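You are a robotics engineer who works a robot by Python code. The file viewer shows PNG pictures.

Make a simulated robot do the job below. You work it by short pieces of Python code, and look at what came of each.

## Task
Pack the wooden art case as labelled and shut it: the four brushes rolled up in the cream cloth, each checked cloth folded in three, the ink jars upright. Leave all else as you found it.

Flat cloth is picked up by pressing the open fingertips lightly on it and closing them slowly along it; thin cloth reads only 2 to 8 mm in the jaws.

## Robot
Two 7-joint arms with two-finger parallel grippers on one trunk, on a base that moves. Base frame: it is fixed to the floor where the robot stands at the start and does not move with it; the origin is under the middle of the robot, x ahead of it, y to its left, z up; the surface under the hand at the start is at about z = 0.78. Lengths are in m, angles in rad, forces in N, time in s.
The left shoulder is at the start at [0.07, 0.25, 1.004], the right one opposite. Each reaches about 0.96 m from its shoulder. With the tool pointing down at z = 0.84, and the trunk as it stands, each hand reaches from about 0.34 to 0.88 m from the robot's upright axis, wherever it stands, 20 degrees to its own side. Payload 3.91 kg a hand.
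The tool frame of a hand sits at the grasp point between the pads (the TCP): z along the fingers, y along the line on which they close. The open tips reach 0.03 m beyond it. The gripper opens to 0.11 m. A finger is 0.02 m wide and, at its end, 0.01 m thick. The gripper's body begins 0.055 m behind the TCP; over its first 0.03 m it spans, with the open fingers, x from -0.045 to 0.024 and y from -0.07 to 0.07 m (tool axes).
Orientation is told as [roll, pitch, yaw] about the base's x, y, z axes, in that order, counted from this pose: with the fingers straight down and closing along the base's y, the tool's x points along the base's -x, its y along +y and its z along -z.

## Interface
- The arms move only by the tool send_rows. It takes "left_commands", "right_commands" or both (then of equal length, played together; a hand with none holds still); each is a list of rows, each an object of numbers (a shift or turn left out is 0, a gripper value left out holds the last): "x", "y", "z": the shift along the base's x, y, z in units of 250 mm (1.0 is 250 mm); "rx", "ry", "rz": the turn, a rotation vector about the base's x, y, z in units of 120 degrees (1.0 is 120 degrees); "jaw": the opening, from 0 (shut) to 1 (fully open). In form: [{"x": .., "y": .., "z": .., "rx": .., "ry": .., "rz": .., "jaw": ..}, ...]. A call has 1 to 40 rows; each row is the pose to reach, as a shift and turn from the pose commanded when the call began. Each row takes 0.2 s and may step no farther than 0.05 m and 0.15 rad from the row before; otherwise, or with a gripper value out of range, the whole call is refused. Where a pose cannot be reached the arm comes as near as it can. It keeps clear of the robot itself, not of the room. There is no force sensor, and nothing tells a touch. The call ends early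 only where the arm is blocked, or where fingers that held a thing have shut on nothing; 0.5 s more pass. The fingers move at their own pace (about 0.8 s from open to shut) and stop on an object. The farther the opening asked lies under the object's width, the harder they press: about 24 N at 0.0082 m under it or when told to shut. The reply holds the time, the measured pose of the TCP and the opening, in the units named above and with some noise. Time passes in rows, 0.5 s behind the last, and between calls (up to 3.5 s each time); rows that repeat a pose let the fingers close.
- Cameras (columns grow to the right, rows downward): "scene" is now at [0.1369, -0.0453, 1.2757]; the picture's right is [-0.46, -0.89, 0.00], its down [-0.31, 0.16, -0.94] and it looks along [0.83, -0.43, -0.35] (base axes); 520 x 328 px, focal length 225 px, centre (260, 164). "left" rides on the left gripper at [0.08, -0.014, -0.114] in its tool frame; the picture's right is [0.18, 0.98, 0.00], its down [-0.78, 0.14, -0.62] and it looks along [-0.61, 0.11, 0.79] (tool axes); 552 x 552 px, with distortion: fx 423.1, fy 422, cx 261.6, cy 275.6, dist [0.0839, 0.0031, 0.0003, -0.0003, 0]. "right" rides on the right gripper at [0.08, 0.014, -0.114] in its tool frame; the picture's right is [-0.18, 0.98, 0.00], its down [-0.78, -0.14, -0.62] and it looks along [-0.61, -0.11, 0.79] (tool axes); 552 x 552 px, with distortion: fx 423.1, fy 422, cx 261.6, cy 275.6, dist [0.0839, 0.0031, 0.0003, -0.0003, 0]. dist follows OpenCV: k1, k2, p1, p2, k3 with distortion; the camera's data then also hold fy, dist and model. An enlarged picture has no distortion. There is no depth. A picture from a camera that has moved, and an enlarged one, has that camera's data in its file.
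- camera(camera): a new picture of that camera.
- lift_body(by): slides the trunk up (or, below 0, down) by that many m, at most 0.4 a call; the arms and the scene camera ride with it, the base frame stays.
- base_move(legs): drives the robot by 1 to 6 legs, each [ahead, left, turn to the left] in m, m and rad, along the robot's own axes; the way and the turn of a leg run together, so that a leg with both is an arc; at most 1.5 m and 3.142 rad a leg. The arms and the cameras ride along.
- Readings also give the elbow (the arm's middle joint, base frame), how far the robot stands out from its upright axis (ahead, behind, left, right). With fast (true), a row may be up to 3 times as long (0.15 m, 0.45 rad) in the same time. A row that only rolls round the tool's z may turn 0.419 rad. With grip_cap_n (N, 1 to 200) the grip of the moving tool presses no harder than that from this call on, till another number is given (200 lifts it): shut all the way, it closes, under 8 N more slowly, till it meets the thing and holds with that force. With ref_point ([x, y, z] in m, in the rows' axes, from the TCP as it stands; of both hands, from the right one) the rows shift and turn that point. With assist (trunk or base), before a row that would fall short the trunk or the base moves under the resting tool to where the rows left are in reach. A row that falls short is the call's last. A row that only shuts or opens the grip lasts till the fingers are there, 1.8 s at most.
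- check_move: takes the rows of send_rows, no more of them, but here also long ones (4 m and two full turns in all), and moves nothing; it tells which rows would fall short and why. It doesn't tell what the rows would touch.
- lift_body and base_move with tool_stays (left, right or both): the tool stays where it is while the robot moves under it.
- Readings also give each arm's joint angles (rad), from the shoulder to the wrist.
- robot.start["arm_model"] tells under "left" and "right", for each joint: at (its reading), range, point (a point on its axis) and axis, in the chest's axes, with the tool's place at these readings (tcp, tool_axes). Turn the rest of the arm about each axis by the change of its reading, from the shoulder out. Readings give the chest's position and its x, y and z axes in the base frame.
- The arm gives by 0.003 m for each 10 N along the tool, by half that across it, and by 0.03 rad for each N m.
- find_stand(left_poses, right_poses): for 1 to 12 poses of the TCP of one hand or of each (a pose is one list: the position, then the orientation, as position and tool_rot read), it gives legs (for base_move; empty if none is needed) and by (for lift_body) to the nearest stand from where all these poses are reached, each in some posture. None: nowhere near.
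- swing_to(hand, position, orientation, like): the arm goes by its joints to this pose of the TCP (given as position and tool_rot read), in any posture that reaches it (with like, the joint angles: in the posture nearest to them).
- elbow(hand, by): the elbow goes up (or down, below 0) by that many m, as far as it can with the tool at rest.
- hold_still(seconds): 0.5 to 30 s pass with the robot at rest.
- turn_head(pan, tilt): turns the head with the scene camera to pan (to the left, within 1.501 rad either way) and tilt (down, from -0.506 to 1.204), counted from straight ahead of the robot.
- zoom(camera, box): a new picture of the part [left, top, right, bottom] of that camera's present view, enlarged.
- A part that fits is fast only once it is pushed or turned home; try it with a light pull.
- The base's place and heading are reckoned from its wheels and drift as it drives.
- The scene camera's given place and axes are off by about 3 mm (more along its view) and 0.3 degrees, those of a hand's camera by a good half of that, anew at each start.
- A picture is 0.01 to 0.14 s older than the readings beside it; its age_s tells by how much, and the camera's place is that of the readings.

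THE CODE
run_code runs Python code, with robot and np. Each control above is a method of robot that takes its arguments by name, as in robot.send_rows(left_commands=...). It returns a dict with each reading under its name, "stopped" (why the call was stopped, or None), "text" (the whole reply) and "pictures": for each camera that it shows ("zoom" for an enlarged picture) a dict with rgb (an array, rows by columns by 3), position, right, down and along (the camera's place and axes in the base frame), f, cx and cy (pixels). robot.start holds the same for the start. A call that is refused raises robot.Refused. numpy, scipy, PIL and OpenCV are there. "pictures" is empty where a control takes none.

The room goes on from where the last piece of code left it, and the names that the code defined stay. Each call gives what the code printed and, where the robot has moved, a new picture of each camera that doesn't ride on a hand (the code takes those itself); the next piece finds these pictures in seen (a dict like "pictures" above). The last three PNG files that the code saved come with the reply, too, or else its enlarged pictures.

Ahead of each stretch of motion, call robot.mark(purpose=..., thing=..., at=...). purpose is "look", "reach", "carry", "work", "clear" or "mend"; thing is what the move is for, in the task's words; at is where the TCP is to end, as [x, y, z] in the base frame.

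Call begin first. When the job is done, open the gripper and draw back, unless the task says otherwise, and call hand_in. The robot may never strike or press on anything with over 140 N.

Request:
begin()

```text
The code runs in /workdir/runs/start0.
clock: 0.0
left_position: [0.6024, -0.0495, 1.1875]
left_tool_rot: [-0.002, 0.005, 0.0]
left_opening: 0.1099
left_joint angles: [2.361, -0.04, -1.962, 0.883, 2.429, -1.796, 0.862]
left_elbow: [0.356, 0.2159, 1.283]
right_position: [0.4884, -0.4891, 1.2438]
right_tool_rot: [-0.002, -0.007, 0.002]
right_opening: 0.1099
right_joint angles: [-0.208, 2.356, 0.55, 1.278, -0.86, 1.95, -2.983]
right_elbow: [0.1471, -0.5262, 1.2839]
trunk travel left (down, up): [-0.439, 0.501]
robot x, y, heading: [0.0012, 0.0001, 0.002]
stands out: [0.66, 0.29, 0.31, 0.61]
chest position: [0.0035, -0.0019, 1.0039]
chest axes: [[1.0, 0.0001, -0.0034], [-0.0001, 1.0, 0.0018], [0.0034, -0.0018, 1.0]]
head pan, tilt: [-0.48, 0.353]
at 0 s; pictures: scene
```

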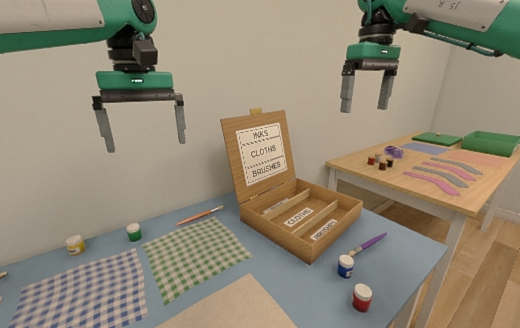

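```python
import json
print(robot.start.keys())
print({k:v for k,v in robot.start.items() if k not in ('pictures','text')})
p=robot.start['pictures']['scene']
print({k:v for k,v in p.items() if k!='rgb'})
z=robot.zoom(camera='scene',box=[200,90,400,280])
print({k:v for k,v in z['pictures']['zoom'].items() if k!='rgb'}, z['pictures']['zoom']['rgb'].shape)
```

```text
dict_keys(['stopped', 'text', 'clock', 'left_position', 'left_tool_rot', 'left_opening', 'left_joint angles', 'left_elbow', 'right_position', 'right_tool_rot', 'right_opening', 'right_joint angles', 'right_elbow', 'trunk travel left (down, up)', 'robot x, y, heading', 'stands out', 'chest position', 'chest axes', 'head pan, tilt', 'pictures', 'arm_model'])
{'stopped': None, 'clock': 0.0, 'left_position': [0.6024, -0.0495, 1.1875], 'left_tool_rot': [-0.002, 0.005, 0.0], 'left_opening': 0.1099, 'left_joint angles': [2.361, -0.04, -1.962, 0.883, 2.429, -1.796, 0.862], 'left_elbow': [0.356, 0.2159, 1.283], 'right_position': [0.4884, -0.4891, 1.2438], 'right_tool_rot': [-0.002, -0.007, 0.002], 'right_opening': 0.1099, 'right_joint angles': [-0.208, 2.356, 0.55, 1.278, -0.86, 1.95, -2.983], 'right_elbow': [0.1471, -0.5262, 1.2839], 'trunk travel left (down, up)': [-0.439, 0.501], 'robot x, y, heading': [0.0012, 0.0001, 0.002], 'stands out': [0.66, 0.29, 0.31, 0.61], 'chest position': [0.0035, -0.0019, 1.0039], 'chest axes': [[1.0, 0.0001, -0.0034], [-0.0001, 1.0, 0.0018], [0.0034, -0.0018, 1.0]], 'head pan, tilt': [-0.48, 0.353], 'arm_model': {'left': {'at': [2.36178, -0.03979, -1.96175, 0.88296, 2.42985, -1.79525, 0.86167], 'range': [[-1.15192, 2.96706], [-0.40143, 2.56563], [-2.56563, 2.56563], [0.03491, 2.51327], [-2.86234, 2.86234], [-2.00713, 2.00713], [-3.00197, 3.00197]], 'point': [[0.0666, 0.1762, 0.0002],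 [0.0666, 0.2518, 0.0001], [0.1506, 0.2472, 0.0857], [0.3516, 0.218, 0.2795], [0.4344, 0.1416, 0.3211], [0.5941, -0.0442, 0.3783], [0.5942, -0.0445, 0.3233]], 'axis': [[0.0, -1.0, 0.0018], [-0.7134, 0.0013, 0.7007], [-0.7002, 0.0384, -0.713], [0.6702, 0.3795, -0.6378], [-0.6346, 0.7386, -0.2274], [-0.7588, -0.6513, 0.0023], [-0.0015, 0.0052, 1.0]], 'slides': [False, False, False, False, False, False, False], 'tcp': [0.5944, -0.0452, 0.1883], 'tool_axes': [[-1.0, -0.0002, -0.0015], [-0.0002, 1.0, -0.0052], [0.0015, -0.0052, -1.0]]}, 'right': {'at': [-0.20787, 2.3555, 0.55013, 1.27741, -0.85992, 1.94936, -2.98312], 'range': [[-1.15192, 2.96706], [-0.40143, 2.56563], [-2.56563, 2.56563], [0.03491, 2.51327], [-2.86234, 2.86234], [-2.00713, 2.00713], [-3.00197, 3.00197]], 'point': [[0.0666, -0.1726, 0.0009], [0.0666, -0.2482, 0.001], [0.0838, -0.3329, 0.0842], [0.1422, -0.5233, 0.2821], [0.2477, -0.5212, 0.3394], [0.4772, -0.4836, 0.4352], [0.478, -0.4839, 0.3802]], 'axis': [[0.0, -1.0, 0.0018], [-0.9792, 0.0004, 0.203], [0.1435, -0.7063, 0.6932], [-0.3895, 0.6036, 0.6956], [0.9124, 0.1497, 0.381], [-0.1588, 0.9873, -0.0076], [0.0133, -0.0055, -0.9999]], 'slides': [False, False, False, False, False, False, False], 'tcp': [0.4798, -0.4846, 0.2452], 'tool_axes': [[-0.9999, -0.001, -0.0133], [-0.001, 1.0, -0.0055], [0.0133, -0.0055, -0.9999]]}}}
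{'position': array([ 0.1369, -0.0453,  1.2757]), 'right': array([-0.4617, -0.887 ,  0.    ]), 'down': array([-0.3098,  0.1613, -0.937 ]), 'along': array([ 0.8312, -0.4326, -0.3493]), 'f': 225.1, 'cx': 260.0, 'cy': 164.0, 'age_s': 0.127}
{'position': array([ 0.1369, -0.0453,  1.2757]), 'right': array([-0.4617, -0.887 ,  0.    ]), 'down': array([-0.3098,  0.1613, -0.937 ]), 'along': array([ 0.8312, -0.4326, -0.3493]), 'f': 388.5, 'cx': 190.9, 'cy': 127.7, 'age_s': 0.127} (328, 520, 3)
at 0 s; pictures: 002_zoom.png
```

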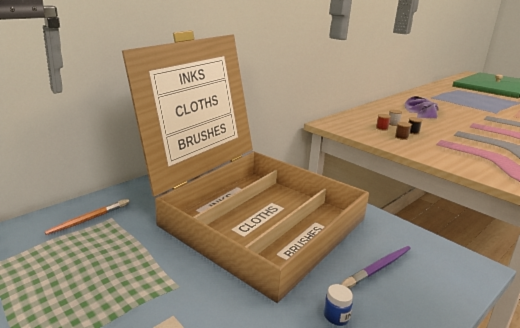

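```python
from PIL import Image
import os
print(os.getcwd())
def save(p,name,scale=1):
    im=Image.fromarray(np.asarray(p['rgb']).astype(np.uint8))
    if scale!=1: im=im.resize((int(im.width*scale),int(im.height*scale)),Image.LANCZOS)
    im.save(name)
P={}
for c in ['left','right']:
    r=robot.camera(camera=c)
    p=r['pictures'][c]; P[c+'0']=p
    print({k:v for k,v in p.items() if k!='rgb'})
    save(p,c+'0.png',1.5)
```

```text
/workdir/runs/start0
{'position': array([ 0.5231, -0.0642,  1.3013]), 'right': array([-1.78e-01,  9.84e-01,  5.00e-04]), 'down': array([0.7792, 0.1406, 0.6109]), 'along': array([ 0.601 ,  0.1092, -0.7918]), 'f': 423.1, 'cx': 261.6, 'cy': 275.6, 'fy': 422.0, 'dist': array([ 0.0839,  0.0031,  0.0003, -0.0003,  0.    ]), 'model': 'radial', 'age_s': 0.139}
{'position': array([ 0.4076, -0.4746,  1.3574]), 'right': array([1.777e-01, 9.841e-01, 3.000e-04]), 'down': array([ 0.7719, -0.1396,  0.6203]), 'along': array([ 0.6104, -0.11  , -0.7845]), 'f': 423.1, 'cx': 261.6, 'cy': 275.6, 'fy': 422.0, 'dist': array([ 0.0839,  0.0031,  0.0003, -0.0003,  0.    ]), 'model': 'radial', 'age_s': 0.129}
at 0 s; pictures: left0.png, right0.png
```

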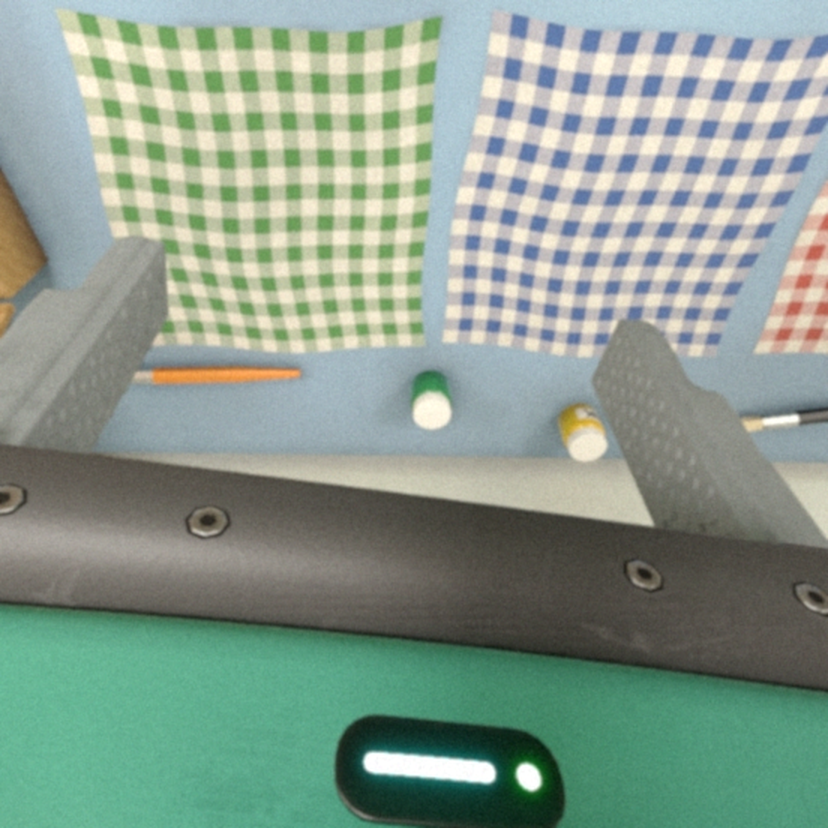

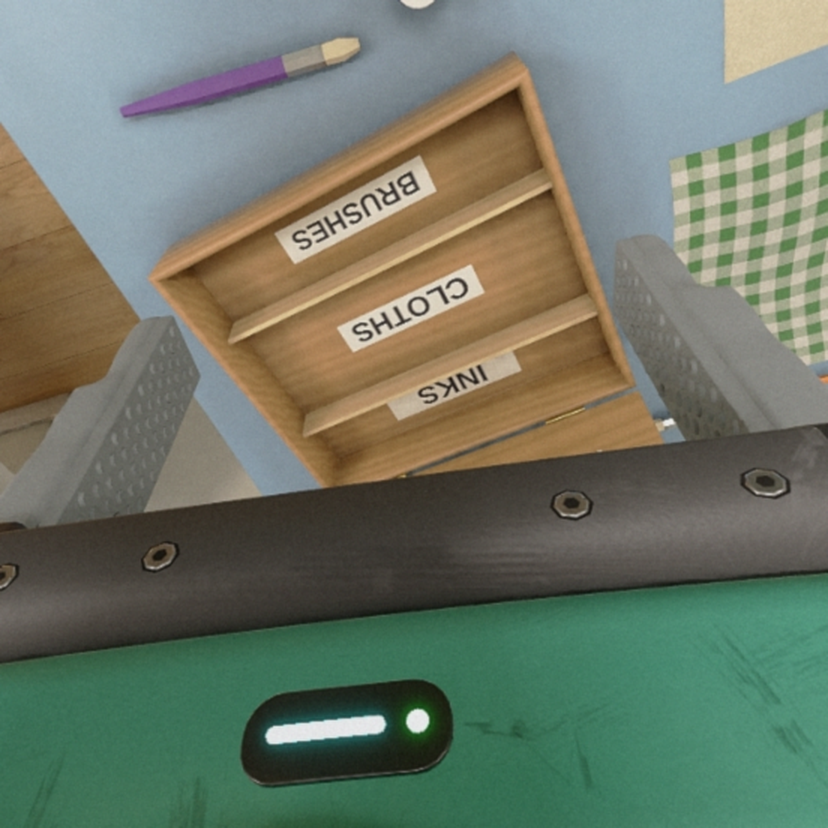

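```python
robot.mark(purpose='look',thing='the table with cloths, brushes and jars',at=[0.6024,-0.0495,1.1875])
r=robot.turn_head(pan=0.1,tilt=0.8)
print(r['text'])
p=robot.camera(camera='scene')['pictures']['scene']; P['s1']=p
save(p,'s1.png',2.5)
```

```text
clock: 1.4
left_position: [0.602, -0.0498, 1.1877]
left_tool_rot: [0.0, 0.007, 0.0]
left_opening: 0.1099
left_joint angles: [2.361, -0.042, -1.962, 0.881, 2.429, -1.798, 0.862]
left_elbow: [0.3558, 0.2153, 1.2819]
right_position: [0.4884, -0.4886, 1.2436]
right_tool_rot: [-0.002, -0.005, 0.001]
right_opening: 0.1099
right_joint angles: [-0.208, 2.356, 0.55, 1.278, -0.859, 1.95, -2.981]
right_elbow: [0.1471, -0.5261, 1.2851]
trunk travel left (down, up): [-0.439, 0.501]
robot x, y, heading: [0.0012, 0.0001, 0.002]
stands out: [0.66, 0.29, 0.31, 0.61]
chest position: [0.0035, -0.0019, 1.0039]
chest axes: [[1.0, 0.0001, -0.0034], [-0.0001, 1.0, 0.0018], [0.0034, -0.0018, 1.0]]
head pan, tilt: [0.098, 0.798]
at 1 s; pictures: scene, s1.png
```

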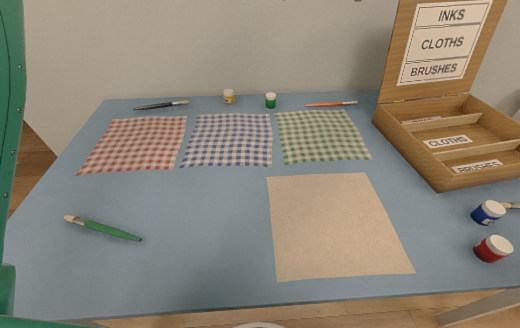

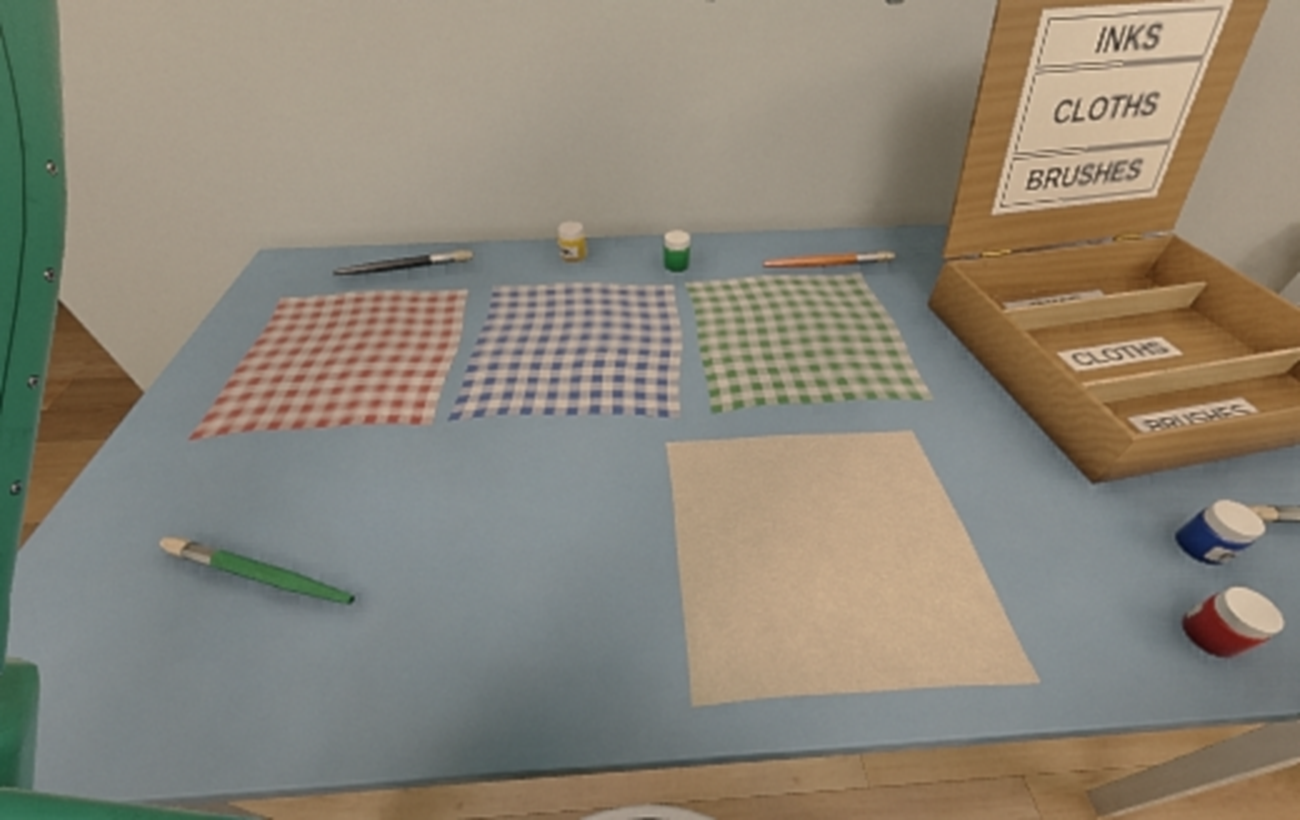

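```python
import cv2
from scipy.spatial.transform import Rotation as Rot
def Kof(p):
    return np.array([[p['f'],0,p['cx']],[0,p.get('fy',p['f']),p['cy']],[0,0,1.]])
def Rof(p):
    return np.stack([p['right'],p['down'],p['along']],1)
def ray(p,u,v):
    if 'dist' in p and p['dist'] is not None and np.any(p['dist']):
        xy=cv2.undistortPoints(np.array([[[u,v]]],float),Kof(p),np.array(p['dist'],float))[0,0]
    else:
        xy=np.array([(u-p['cx'])/p['f'],(v-p['cy'])/p.get('fy',p['f'])])
    d=Rof(p)@np.array([xy[0],xy[1],1.]); return d/np.linalg.norm(d)
def onz(p,u,v,z):
    d=ray(p,u,v); t=(z-p['position'][2])/d[2]; return p['position']+t*d
def proj(p,X):
    X=np.atleast_2d(np.asarray(X,float))
    c=(X-p['position'])@Rof(p)
    x=c[:,0]/c[:,2]; y=c[:,1]/c[:,2]
    if 'dist' in p and p['dist'] is not None:
        k1,k2,p1,p2,k3=p['dist']; r2=x*x+y*y; s=1+k1*r2+k2*r2*r2+k3*r2**3
        x,y=x*s+2*p1*x*y+p2*(r2+2*x*x), y*s+p1*(r2+2*y*y)+2*p2*x*y
    uv=np.stack([p['f']*x+p['cx'],p.get('fy',p['f'])*y+p['cy']],1)
    uv[c[:,2]<=0]=-1e4
    return uv
def tri(obs):
    A=np.zeros((3,3));b=np.zeros(3)
    for p,u,v in obs:
        d=ray(p,u,v);M=np.eye(3)-np.outer(d,d);A+=M;b+=M@p['position']
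    X=np.linalg.solve(A,b)
    res=[np.linalg.norm(np.cross(X-p['position'],ray(p,u,v))) for p,u,v in obs]
    return X,np.round(res,4)
def ortho(ps,xr,yr,z,res=0.001,name=None,grid=0.05,marks=()):
    # picture: up = +x, left = +y
    if isinstance(ps,dict): ps=[ps]
    xs=np.arange(xr[1],xr[0],-res); ys=np.arange(yr[1],yr[0],-res)
    Y,X=np.meshgrid(ys,xs); W=np.stack([X.ravel(),Y.ravel(),np.full(X.size,z)],1)
    out=np.zeros((len(xs),len(ys),3),np.uint8)
    for p in ps:
        uv=proj(p,W).reshape(len(xs),len(ys),2).astype(np.float32)
        im=np.asarray(p['rgb']).astype(np.uint8)
        o=cv2.remap(im,uv[...,0],uv[...,1],cv2.INTER_CUBIC)
        m=(uv[...,0]>=1)&(uv[...,0]<im.shape[1]-2)&(uv[...,1]>=1)&(uv[...,1]<im.shape[0]-2)
        out[m]=o[m]
    raw=out.copy()
    if grid:
        ov=out.copy()
        for x in np.arange(np.ceil(xr[0]/grid)*grid,xr[1],grid):
            r=int(round((xr[1]-x)/res)); cv2.line(ov,(0,r),(out.shape[1],r),(255,255,0),1)
        for y in np.arange(np.ceil(yr[0]/grid)*grid,yr[1],grid):
            c=int(round((yr[1]-y)/res)); cv2.line(ov,(c,0),(c,out.shape[0]),(255,255,0),1)
        out=cv2.addWeighted(out,0.65,ov,0.35,0)
        for x in np.arange(np.ceil(xr[0]/grid)*grid,xr[1],grid):
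            r=int(round((xr[1]-x)/res)); cv2.putText(out,'%.2f'%x,(2,r-2),0,0.4,(255,0,0),1)
        for y in np.arange(np.ceil(yr[0]/grid)*grid,yr[1],grid):
            c=int(round((yr[1]-y)/res)); cv2.putText(out,'%.2f'%y,(c+2,12),0,0.4,(255,0,0),1)
    for m in marks:
        cv2.drawMarker(out,(int(round((yr[1]-m[1])/res)),int(round((xr[1]-m[0])/res))),(255,0,255),cv2.MARKER_CROSS,12,1)
    if name: Image.fromarray(out).save(name)
    return raw
def zoom(cam,box):
    return robot.zoom(camera=cam,box=[int(b) for b in box])['pictures']['zoom']
Z1=[]
for l in range(0,520,130):
    for t in range(60,328,82):
        Z1.append(zoom('scene',[max(l-5,0),min(t-3,328-88),max(l-5,0)+140 if l+135<=520 else 520,min(t-3,328-88)+88]))
o=ortho([P['s1']]+Z1,(0.2,0.95),(-0.65,0.7),0.78,0.001,'map.png')
```

```text
at 1 s; pictures: map.png
```

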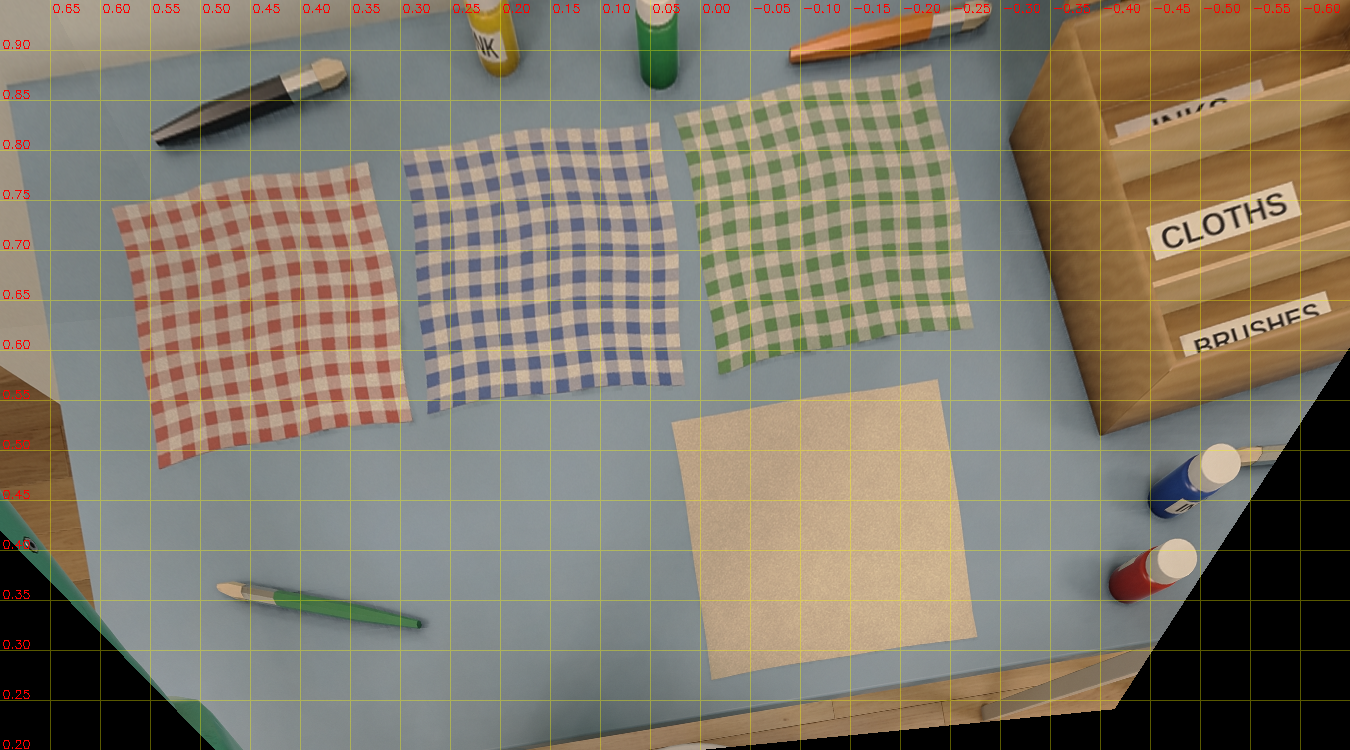

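```python
a=zoom('scene',[205,75,295,120]); b=zoom('scene',[440,180,520,275]); c=zoom('scene',[360,60,520,200])
P['zj1']=a;P['zj2']=b;P['zc1']=c
save(a,'a.png',2);save(b,'b.png',2);save(c,'c.png',2)
```

```text
at 1 s; pictures: a.png, b.png, c.png
```

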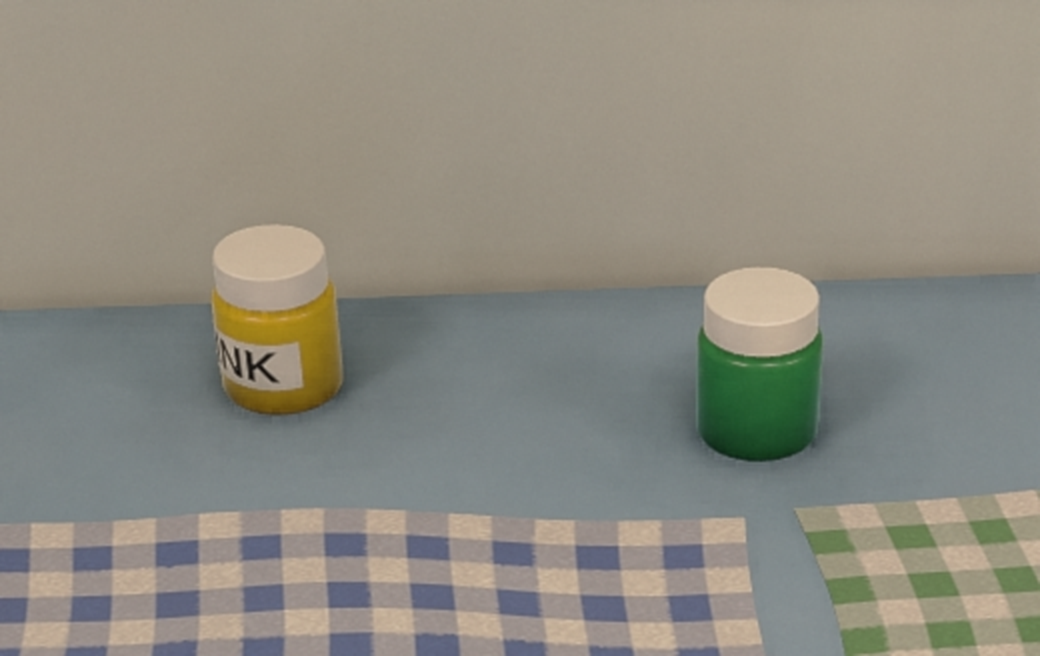

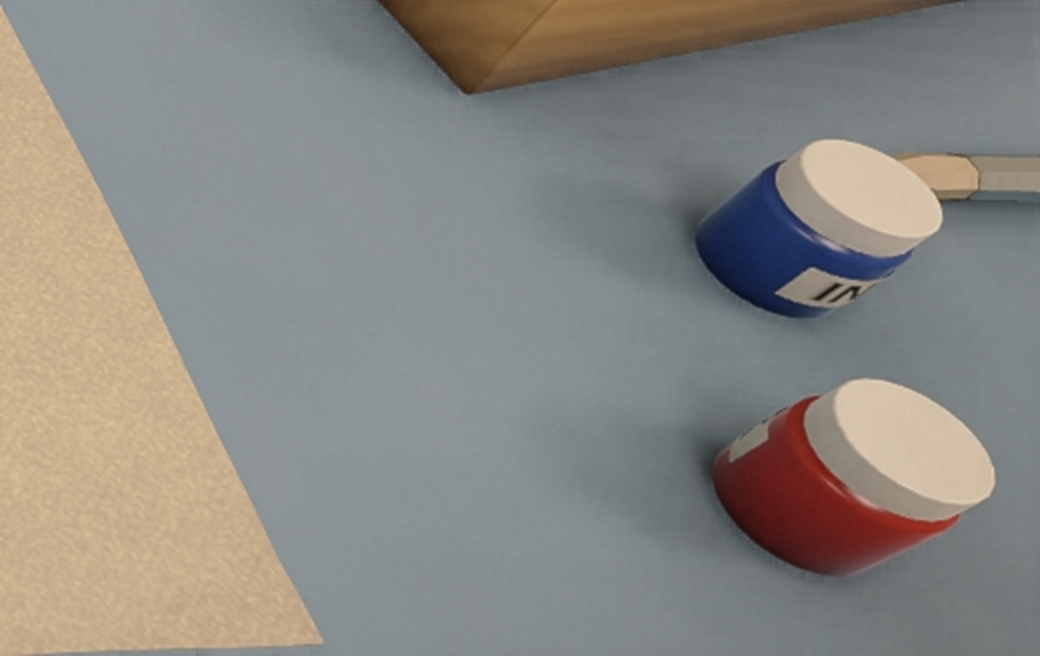

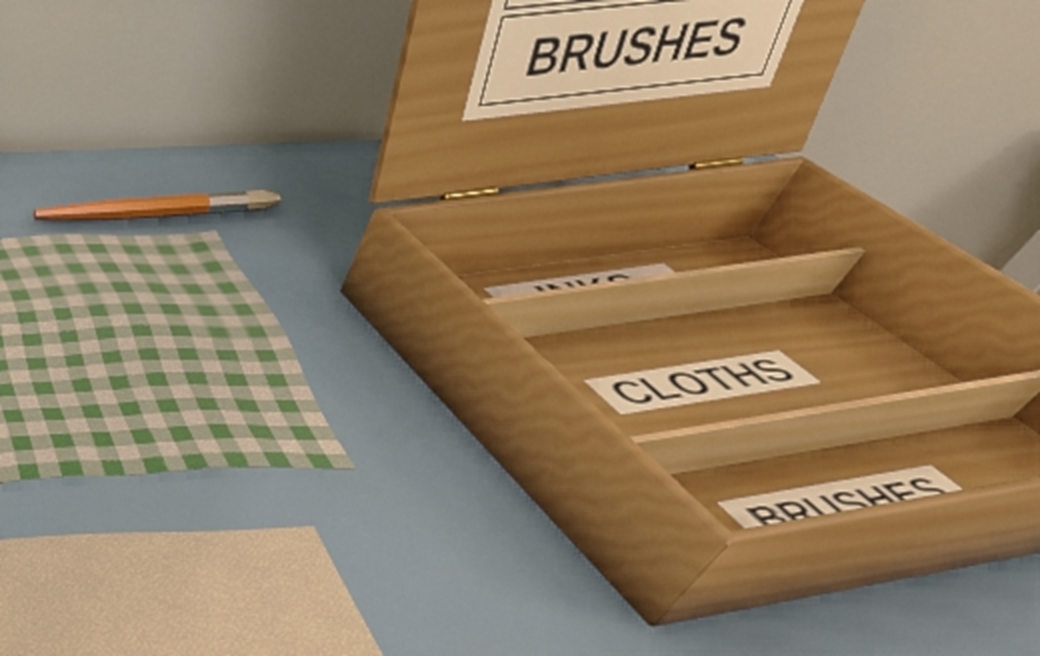

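```python
ZL=[zoom('left',[l,t,l+190,t+190]) for l in (0,181,362) for t in (0,150)]
ZR=[zoom('right',[l,t,l+190,t+190]) for l in (0,181,362) for t in (0,160)]
ortho([P['left0']]+ZL,(0.5,1.05),(-0.4,0.45),0.78,0.0008,'ml.png')
ortho([P['right0']]+ZR,(0.4,1.05),(-0.9,-0.1),0.78,0.0008,'mr.png')
ortho([P['s1']]+Z1,(0.5,1.05),(-0.4,0.45),0.78,0.0008,'ms.png');
```

```text
at 1 s; pictures: ml.png, mr.png, ms.png
```

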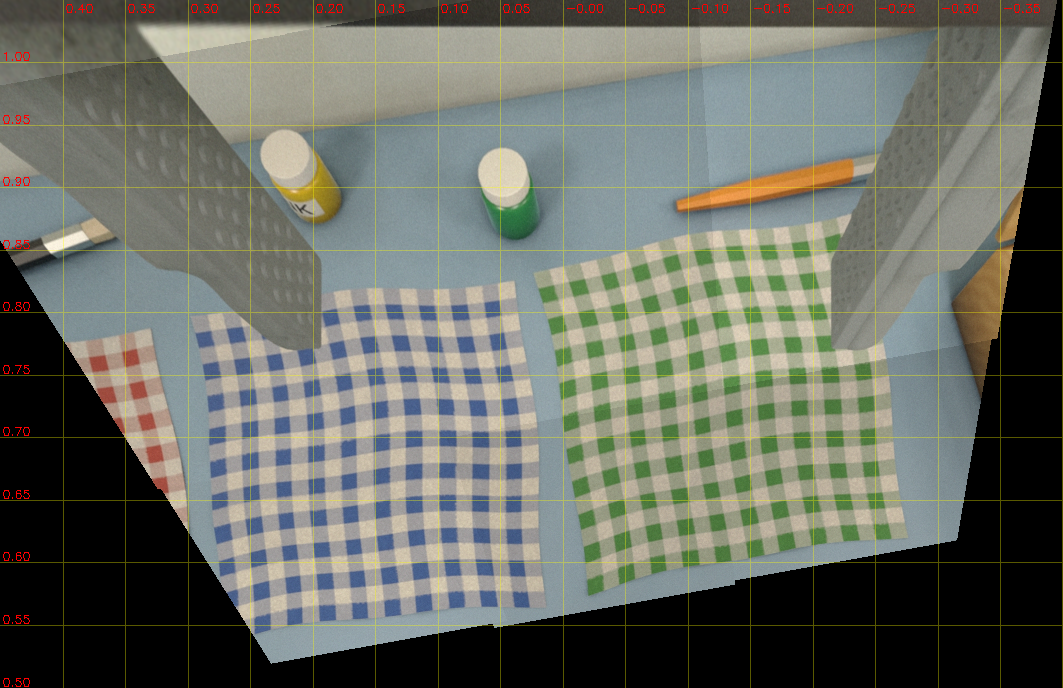

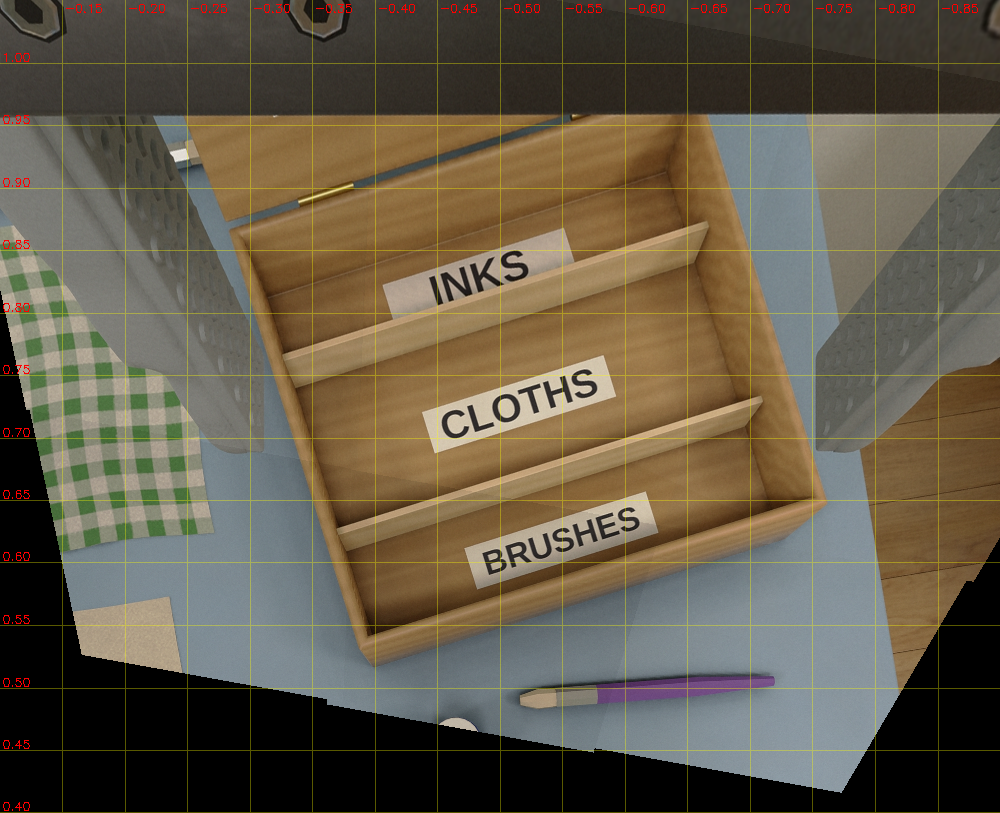

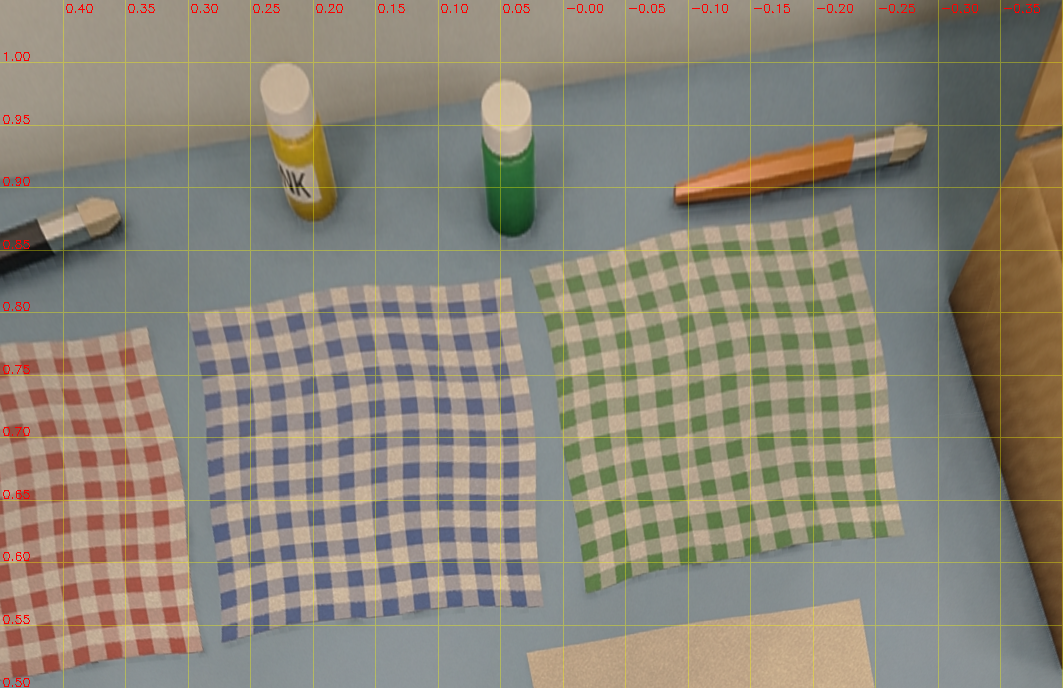

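```python
s1=P['s1'];print({k:v for k,v in s1.items() if k!='rgb'})
def viaz(p,x,y,z=0.78):
    uv=proj(p,[x,y,z])[0]; return (p,uv[0],uv[1])
r0=P['right0']; l0=P['left0']; zc=P['zc1']
def mr(c,r): return viaz(r0,1.05-r*0.0008,-0.1-c*0.0008)
def ml(c,r): return viaz(l0,1.05-r*0.0008,0.45-c*0.0008)
def ms(c,r): return viaz(s1,1.05-r*0.0008,0.45-c*0.0008)
def zz(p,u,v): return (p,u/2-0.25,v/2-0.25)
print('FL top inner',tri([mr(371,636),zz(zc,733,533)]))
print('BL top inner',tri([mr(240,236),zz(zc,393,216)]))
print('BL top outer',tri([mr(229,230),zz(zc,373,210)]))
print('div1 right top',tri([mr(708,224),zz(zc,863,249)]))
print('div1 right bot',tri([mr(695,262),zz(zc,833,294)]))
print('BR floor',tri([mr(667,171),zz(zc,755,235)]))
print('div2 right bot',tri([mr(744,427),zz(zc,1015,417)]))
print('cloths label TL',tri([mr(422,413),zz(zc,585,379)]))
print('cloths label BR',tri([mr(616,396),zz(zc,820,382)]))
print('hinge L',tri([mr(299,202),zz(zc,443,196)]))
print('green jar top',tri([ml(503,172),ms(506,106)]))
print('yellow jar top',tri([ml(285,154),ms(285,88)]))
print('orange end',tri([ml(677,206),ms(675,194)]))
print('green cloth corners',tri([ml(588,596),ms(586,593)]),tri([ml(908,538),ms(904,534)]),tri([ml(534,272),ms(530,269)]))
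print('cream corner',tri([mr(169,597),ms(860,599)]))
print('green corner',tri([mr(214,532),ms(904,534)]),tri([mr(214,532),ml(908,538)]))
```

```text
{'position': array([0.1346, 0.0058, 1.2364]), 'right': array([ 0.0985, -0.9951, -0.0021]), 'down': array([-0.7149, -0.0693, -0.6958]), 'along': array([ 0.6923,  0.07  , -0.7182]), 'f': 225.1, 'cx': 260.0, 'cy': 164.0, 'age_s': 0.115}
FL top inner (array([ 0.52479255, -0.40641171,  0.84600915]), array([0.0013, 0.0013]))
BL top inner (array([ 0.80281787, -0.31610583,  0.85079622]), array([0.0024, 0.0024]))
BL top outer (array([ 0.81070801, -0.30648034,  0.84843052]), array([0.0008, 0.0008]))
div1 right top (array([ 0.834777  , -0.65242337,  0.82329736]), array([0.0011, 0.0011]))
div1 right bot (array([ 0.83277153, -0.65429533,  0.78758123]), array([0.0018, 0.0018]))
BR floor (array([ 0.89983284, -0.6307549 ,  0.79280955]), array([0.0018, 0.0018]))
div2 right bot (array([ 0.70257335, -0.69259794,  0.78839786]), array([0.0015, 0.0015]))
cloths label TL (array([ 0.71443916, -0.4384738 ,  0.78836499]), array([0.0006, 0.0006]))
cloths label BR (array([ 0.72843645, -0.59181626,  0.78676492]), array([0.0009, 0.0009]))
hinge L (array([ 0.82761191, -0.35654329,  0.8519716 ]), array([0.0007, 0.0007]))
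green jar top (array([0.8773454 , 0.03926659, 0.82768075]), array([0.0018, 0.0018]))
yellow jar top (array([0.89105189, 0.19797376, 0.82702029]), array([0.0016, 0.0016]))
orange end (array([ 0.87899008, -0.08955523,  0.78930685]), array([0.0015, 0.0015]))
green cloth corners (array([ 0.57309596, -0.01962307,  0.78239416]), array([0.001, 0.001])) (array([ 0.61914042, -0.27294039,  0.7837075 ]), array([0.0018, 0.0018])) (array([0.83198449, 0.0242859 , 0.78135955]), array([0.0017, 0.0017]))
cream corner (array([ 0.57080268, -0.23679342,  0.78157903]), array([0.0013, 0.0013]))
green corner (array([ 0.62301353, -0.27232206,  0.78103736]), array([0.0011, 0.0011])) (array([ 0.61974129, -0.27373557,  0.78774114]), array([0.0016, 0.0016]))
at 1 s; pictures: none, as the robot has not moved
```

```python
a=zoom('scene',[55,200,155,255]); P['zgb']=a; save(a,'a.png',2)
b=zoom('right',[70,10,260,110]); P['zpb']=b; save(b,'b.png',2)
c=zoom('scene',[125,85,200,125]); P['zbb']=c; save(c,'c.png',2)
AM=robot.start['arm_model']
def fk(hand,q,full=False):
    m=AM[hand]; T=np.eye(4); pts=[];axs=[]
    for i in range(7):
        ax=np.array(m['axis'][i],float);ax/=np.linalg.norm(ax);pt=np.array(m['point'][i])
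        pts.append(T[:3,:3]@pt+T[:3,3]);axs.append(T[:3,:3]@ax)
        R=Rot.from_rotvec(ax*(q[i]-m['at'][i])).as_matrix()
        D=np.eye(4);D[:3,:3]=R;D[:3,3]=pt-R@pt;T=T@D
    p=T[:3,:3]@np.array(m['tcp'])+T[:3,3]; R=T[:3,:3]@np.array(m['tool_axes']).T
    return (p,R,np.array(pts),np.array(axs)) if full else (p,R)
R0=np.diag([-1.,1,-1])
def rpy2R(o): return Rot.from_euler('xyz',o).as_matrix()@R0
def R2rpy(R): return Rot.from_matrix(R@R0.T).as_euler('xyz')
for h in ('left','right'):
    p,R,pts,axs=fk(h,AM[h]['at'],True)
    print(h,p,R2rpy(R),[round(float(np.linalg.norm(pts[i]-pts[j])),3) for i,j in ((1,3),(3,5))],np.linalg.norm(pts[5]-p))
    print(np.round(fk(h,[0,0,0,0,0,0,0],True)[2],3)); print(np.round(fk(h,[0,0,0,0,0,0,0],True)[3],2)); print(np.round(fk(h,[0]*7)[1],2))
```

```text
left [ 0.5944 -0.0452  0.1883] [-0.0052001  -0.00149946  0.0002039 ] [0.401, 0.371] 0.19000286839940078
[[ 0.067  0.176  0.   ]
 [ 0.067  0.252  0.   ]
 [ 0.067  0.252 -0.12 ]
 [ 0.088  0.251 -0.4  ]
 [ 0.069  0.251 -0.518]
 [ 0.069  0.251 -0.77 ]
 [ 0.07   0.25  -0.825]]
[[ 0. -1.  0.]
 [ 1.  0.  0.]
 [-0.  0.  1.]
 [ 0. -1.  0.]
 [-0.  0.  1.]
 [ 0. -1.  0.]
 [-0.  0.  1.]]
[[-1. -0.  0.]
 [-0.  1. -0.]
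 [-0. -0. -1.]]
right [ 0.4798 -0.4846  0.2452] [-0.00550687 -0.01329759  0.00103661] [0.401, 0.37] 0.19002041995533003
[[ 0.067 -0.173  0.001]
 [ 0.067 -0.248  0.001]
 [ 0.067 -0.248 -0.119]
 [ 0.088 -0.249 -0.399]
 [ 0.068 -0.249 -0.517]
 [ 0.069 -0.25  -0.769]
 [ 0.069 -0.25  -0.824]]
[[ 0. -1.  0.]
 [-1.  0. -0.]
 [ 0. -0. -1.]
 [-0. -1.  0.]
 [ 0. -0. -1.]
 [-0. -1.  0.]
 [ 0. -0. -1.]]
[[-1.  0.  0.]
 [ 0.  1. -0.]
 [-0. -0. -1.]]
at 1 s; pictures: a.png, b.png, c.png
```

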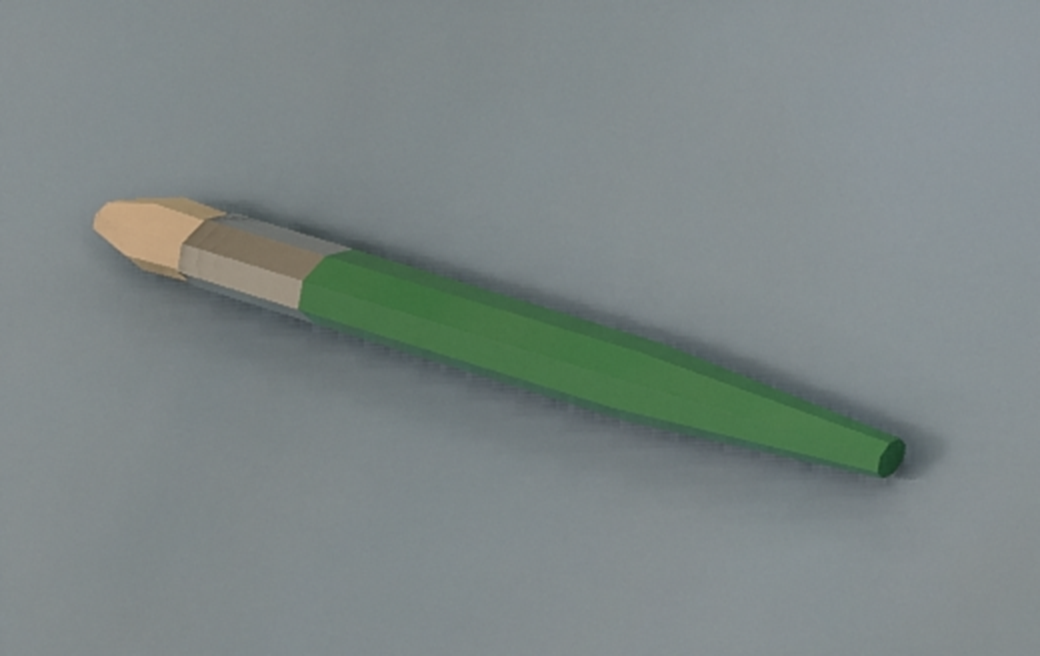

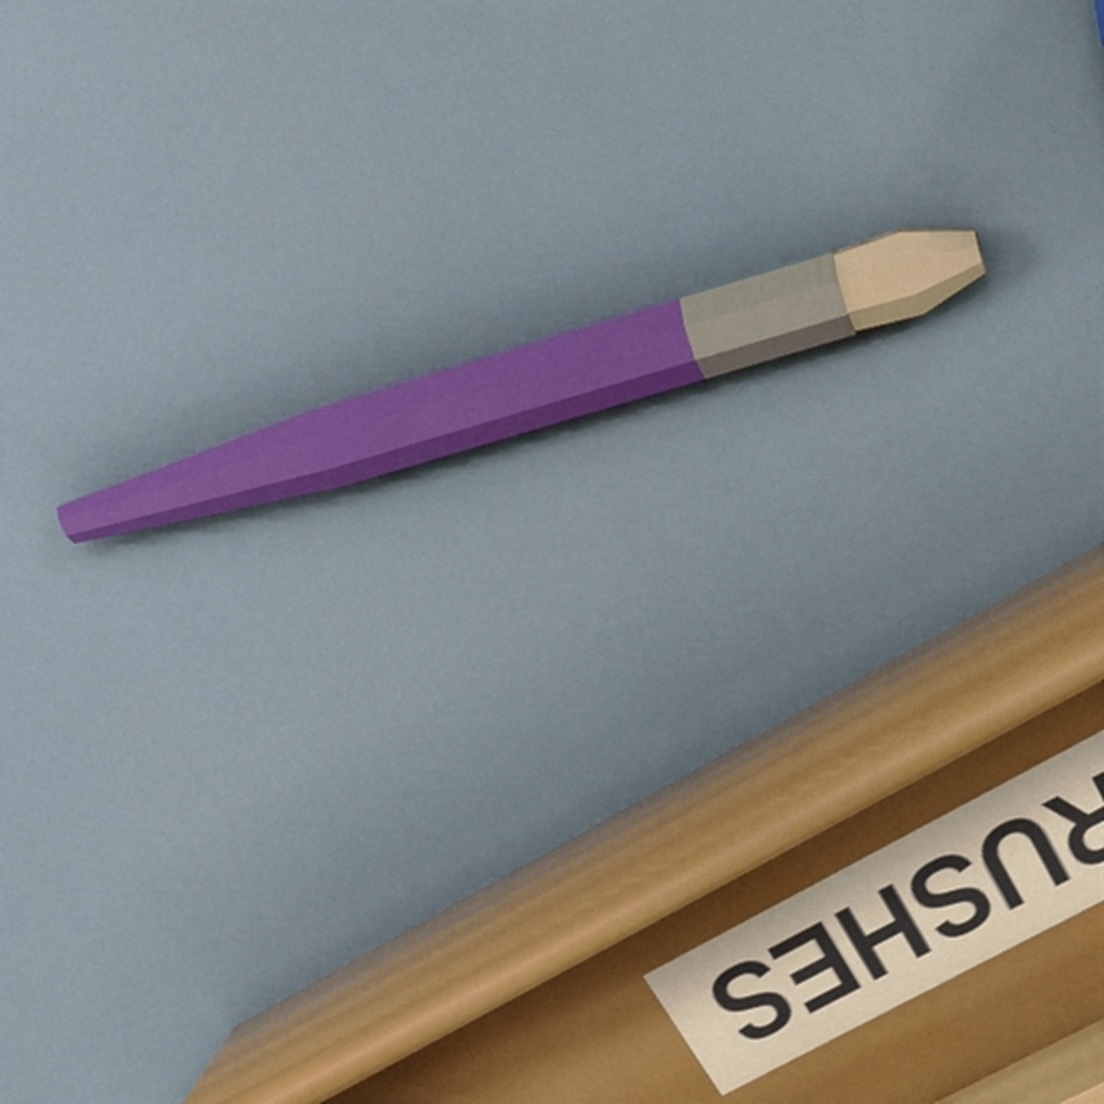

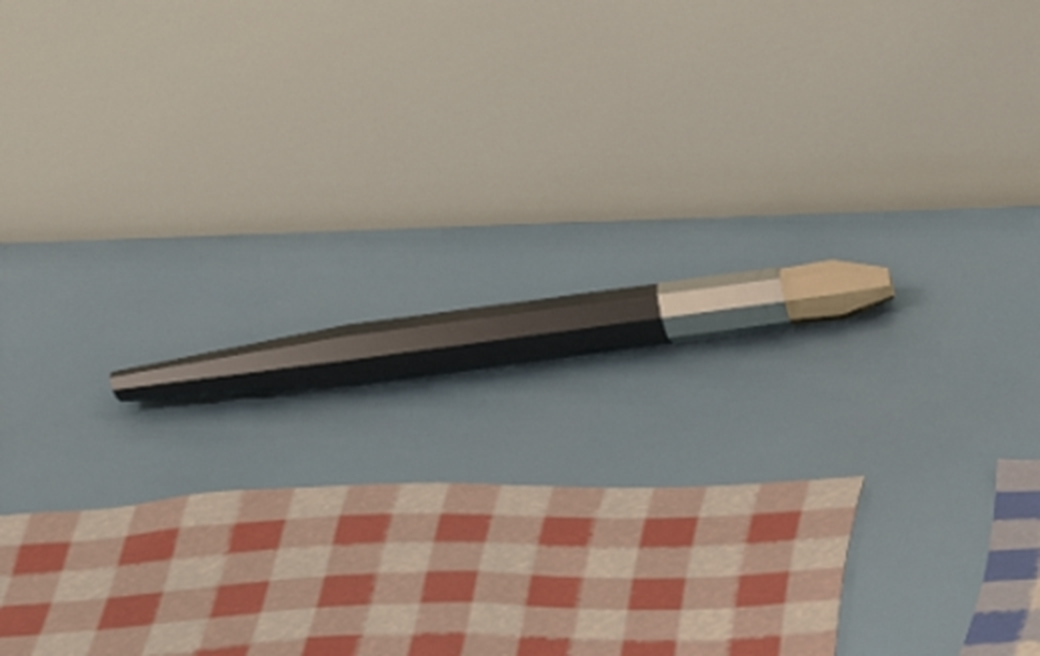

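```python
TZ=0.781
def zzp(p,u,v,z): return onz(p,u/2-0.25,v/2-0.25,z)
zb=TZ+0.008
BR={}
BR['green']=(zzp(P['zgb'],891,458,zb),zzp(P['zgb'],98,222,zb))
BR['purple']=(zzp(P['zpb'],66,524,zb),zzp(P['zpb'],980,252,zb))
BR['black']=(zzp(P['zbb'],116,386,zb),zzp(P['zbb'],892,284,zb))
BR['orange']=(zzp(P['zc1'],35,214,zb),zzp(P['zc1'],281,198,zb))
TH=np.radians(9.1); A_=np.array([np.cos(TH),np.sin(TH),0]); B_=np.array([-np.sin(TH),np.cos(TH),0]); Z_=np.array([0,0,1.])
def ab(p): return np.round([p[0]*A_[0]+p[1]*A_[1],p[0]*B_[0]+p[1]*B_[1]],4)
def W(a,b,z): return a*A_+b*B_+z*Z_
for k,(e,t) in BR.items():
    d=t-e;print(k,np.round(e,3),np.round(t,3),'len',round(np.linalg.norm(d),3),'dir',round(np.degrees(np.arctan2(d[1],d[0])),1),'mid',np.round((e+t)/2,3),ab((e+t)/2))
zt=TZ+0.032
def pose(p,yaw,roll=0,pitch=0): return [float(x) for x in list(p)+[roll,pitch,yaw]]
mid=lambda k:(BR[k][0]+BR[k][1])/2
for nm,kw in [('green',dict(left_poses=[pose([*mid('green')[:2],zt],-1.75)])),('black',dict(left_poses=[pose([*mid('black')[:2],zt],-1.2)])),
  ('orange',dict(right_poses=[pose([*mid('orange')[:2],zt],1.75)])),('purple',dict(right_poses=[pose([*mid('purple')[:2],zt],1.65)])),
  ('creamnear',dict(left_poses=[pose(W(0.28,-0.11,zt),TH-np.pi/2)],right_poses=[pose(W(0.28,-0.27,zt),TH+np.pi/2)]))]:
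    r=robot.find_stand(**kw); print(nm,r['text'])
```

```text
green [0.322 0.276 0.789] [0.357 0.472 0.789] len 0.2 dir 80.0 mid [0.339 0.374 0.789] [0.3943 0.3156]
purple [ 0.504 -0.714  0.789] [ 0.489 -0.515  0.789] len 0.2 dir 94.3 mid [ 0.496 -0.615  0.789] [ 0.393  -0.6855]
black [0.798 0.535 0.789] [0.866 0.348 0.789] len 0.199 dir -69.7 mid [0.832 0.441 0.789] [0.8912 0.3042]
orange [ 0.881 -0.088  0.789] [ 0.924 -0.286  0.789] len 0.202 dir -77.8 mid [ 0.903 -0.187  0.789] [ 0.8619 -0.3272]
green legs: []
by: 0.0
black legs: [[0.15, 0.15, 0.0]]
by: 0.0
orange legs: [[0.225, 0.0, 0.0]]
by: 0.0
purple legs: []
by: 0.0
creamnear legs: [[-0.075, 0.0, 0.0]]
by: 0.0
at 1 s; pictures: scene
```

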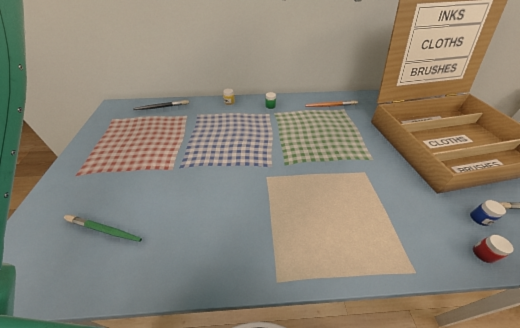

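```python
robot.mark(purpose='look',thing='room between the trunk and the table',at=[0.6024,-0.0495,1.1875])
r=robot.turn_head(pan=-0.3,tilt=1.2)
p=robot.camera(camera='scene')['pictures']['scene']; P['s2']=p
print({k:v for k,v in p.items() if k!='rgb'})
save(p,'s2.png',2.5)
```

```text
{'position': array([ 0.1075, -0.0186,  1.2086]), 'right': array([-2.942e-01, -9.558e-01, -7.000e-04]), 'down': array([-0.8923,  0.2749, -0.3582]), 'along': array([ 0.3426, -0.1047, -0.9336]), 'f': 225.1, 'cx': 260.0, 'cy': 164.0, 'age_s': 0.117}
at 3 s; pictures: scene, s2.png
```

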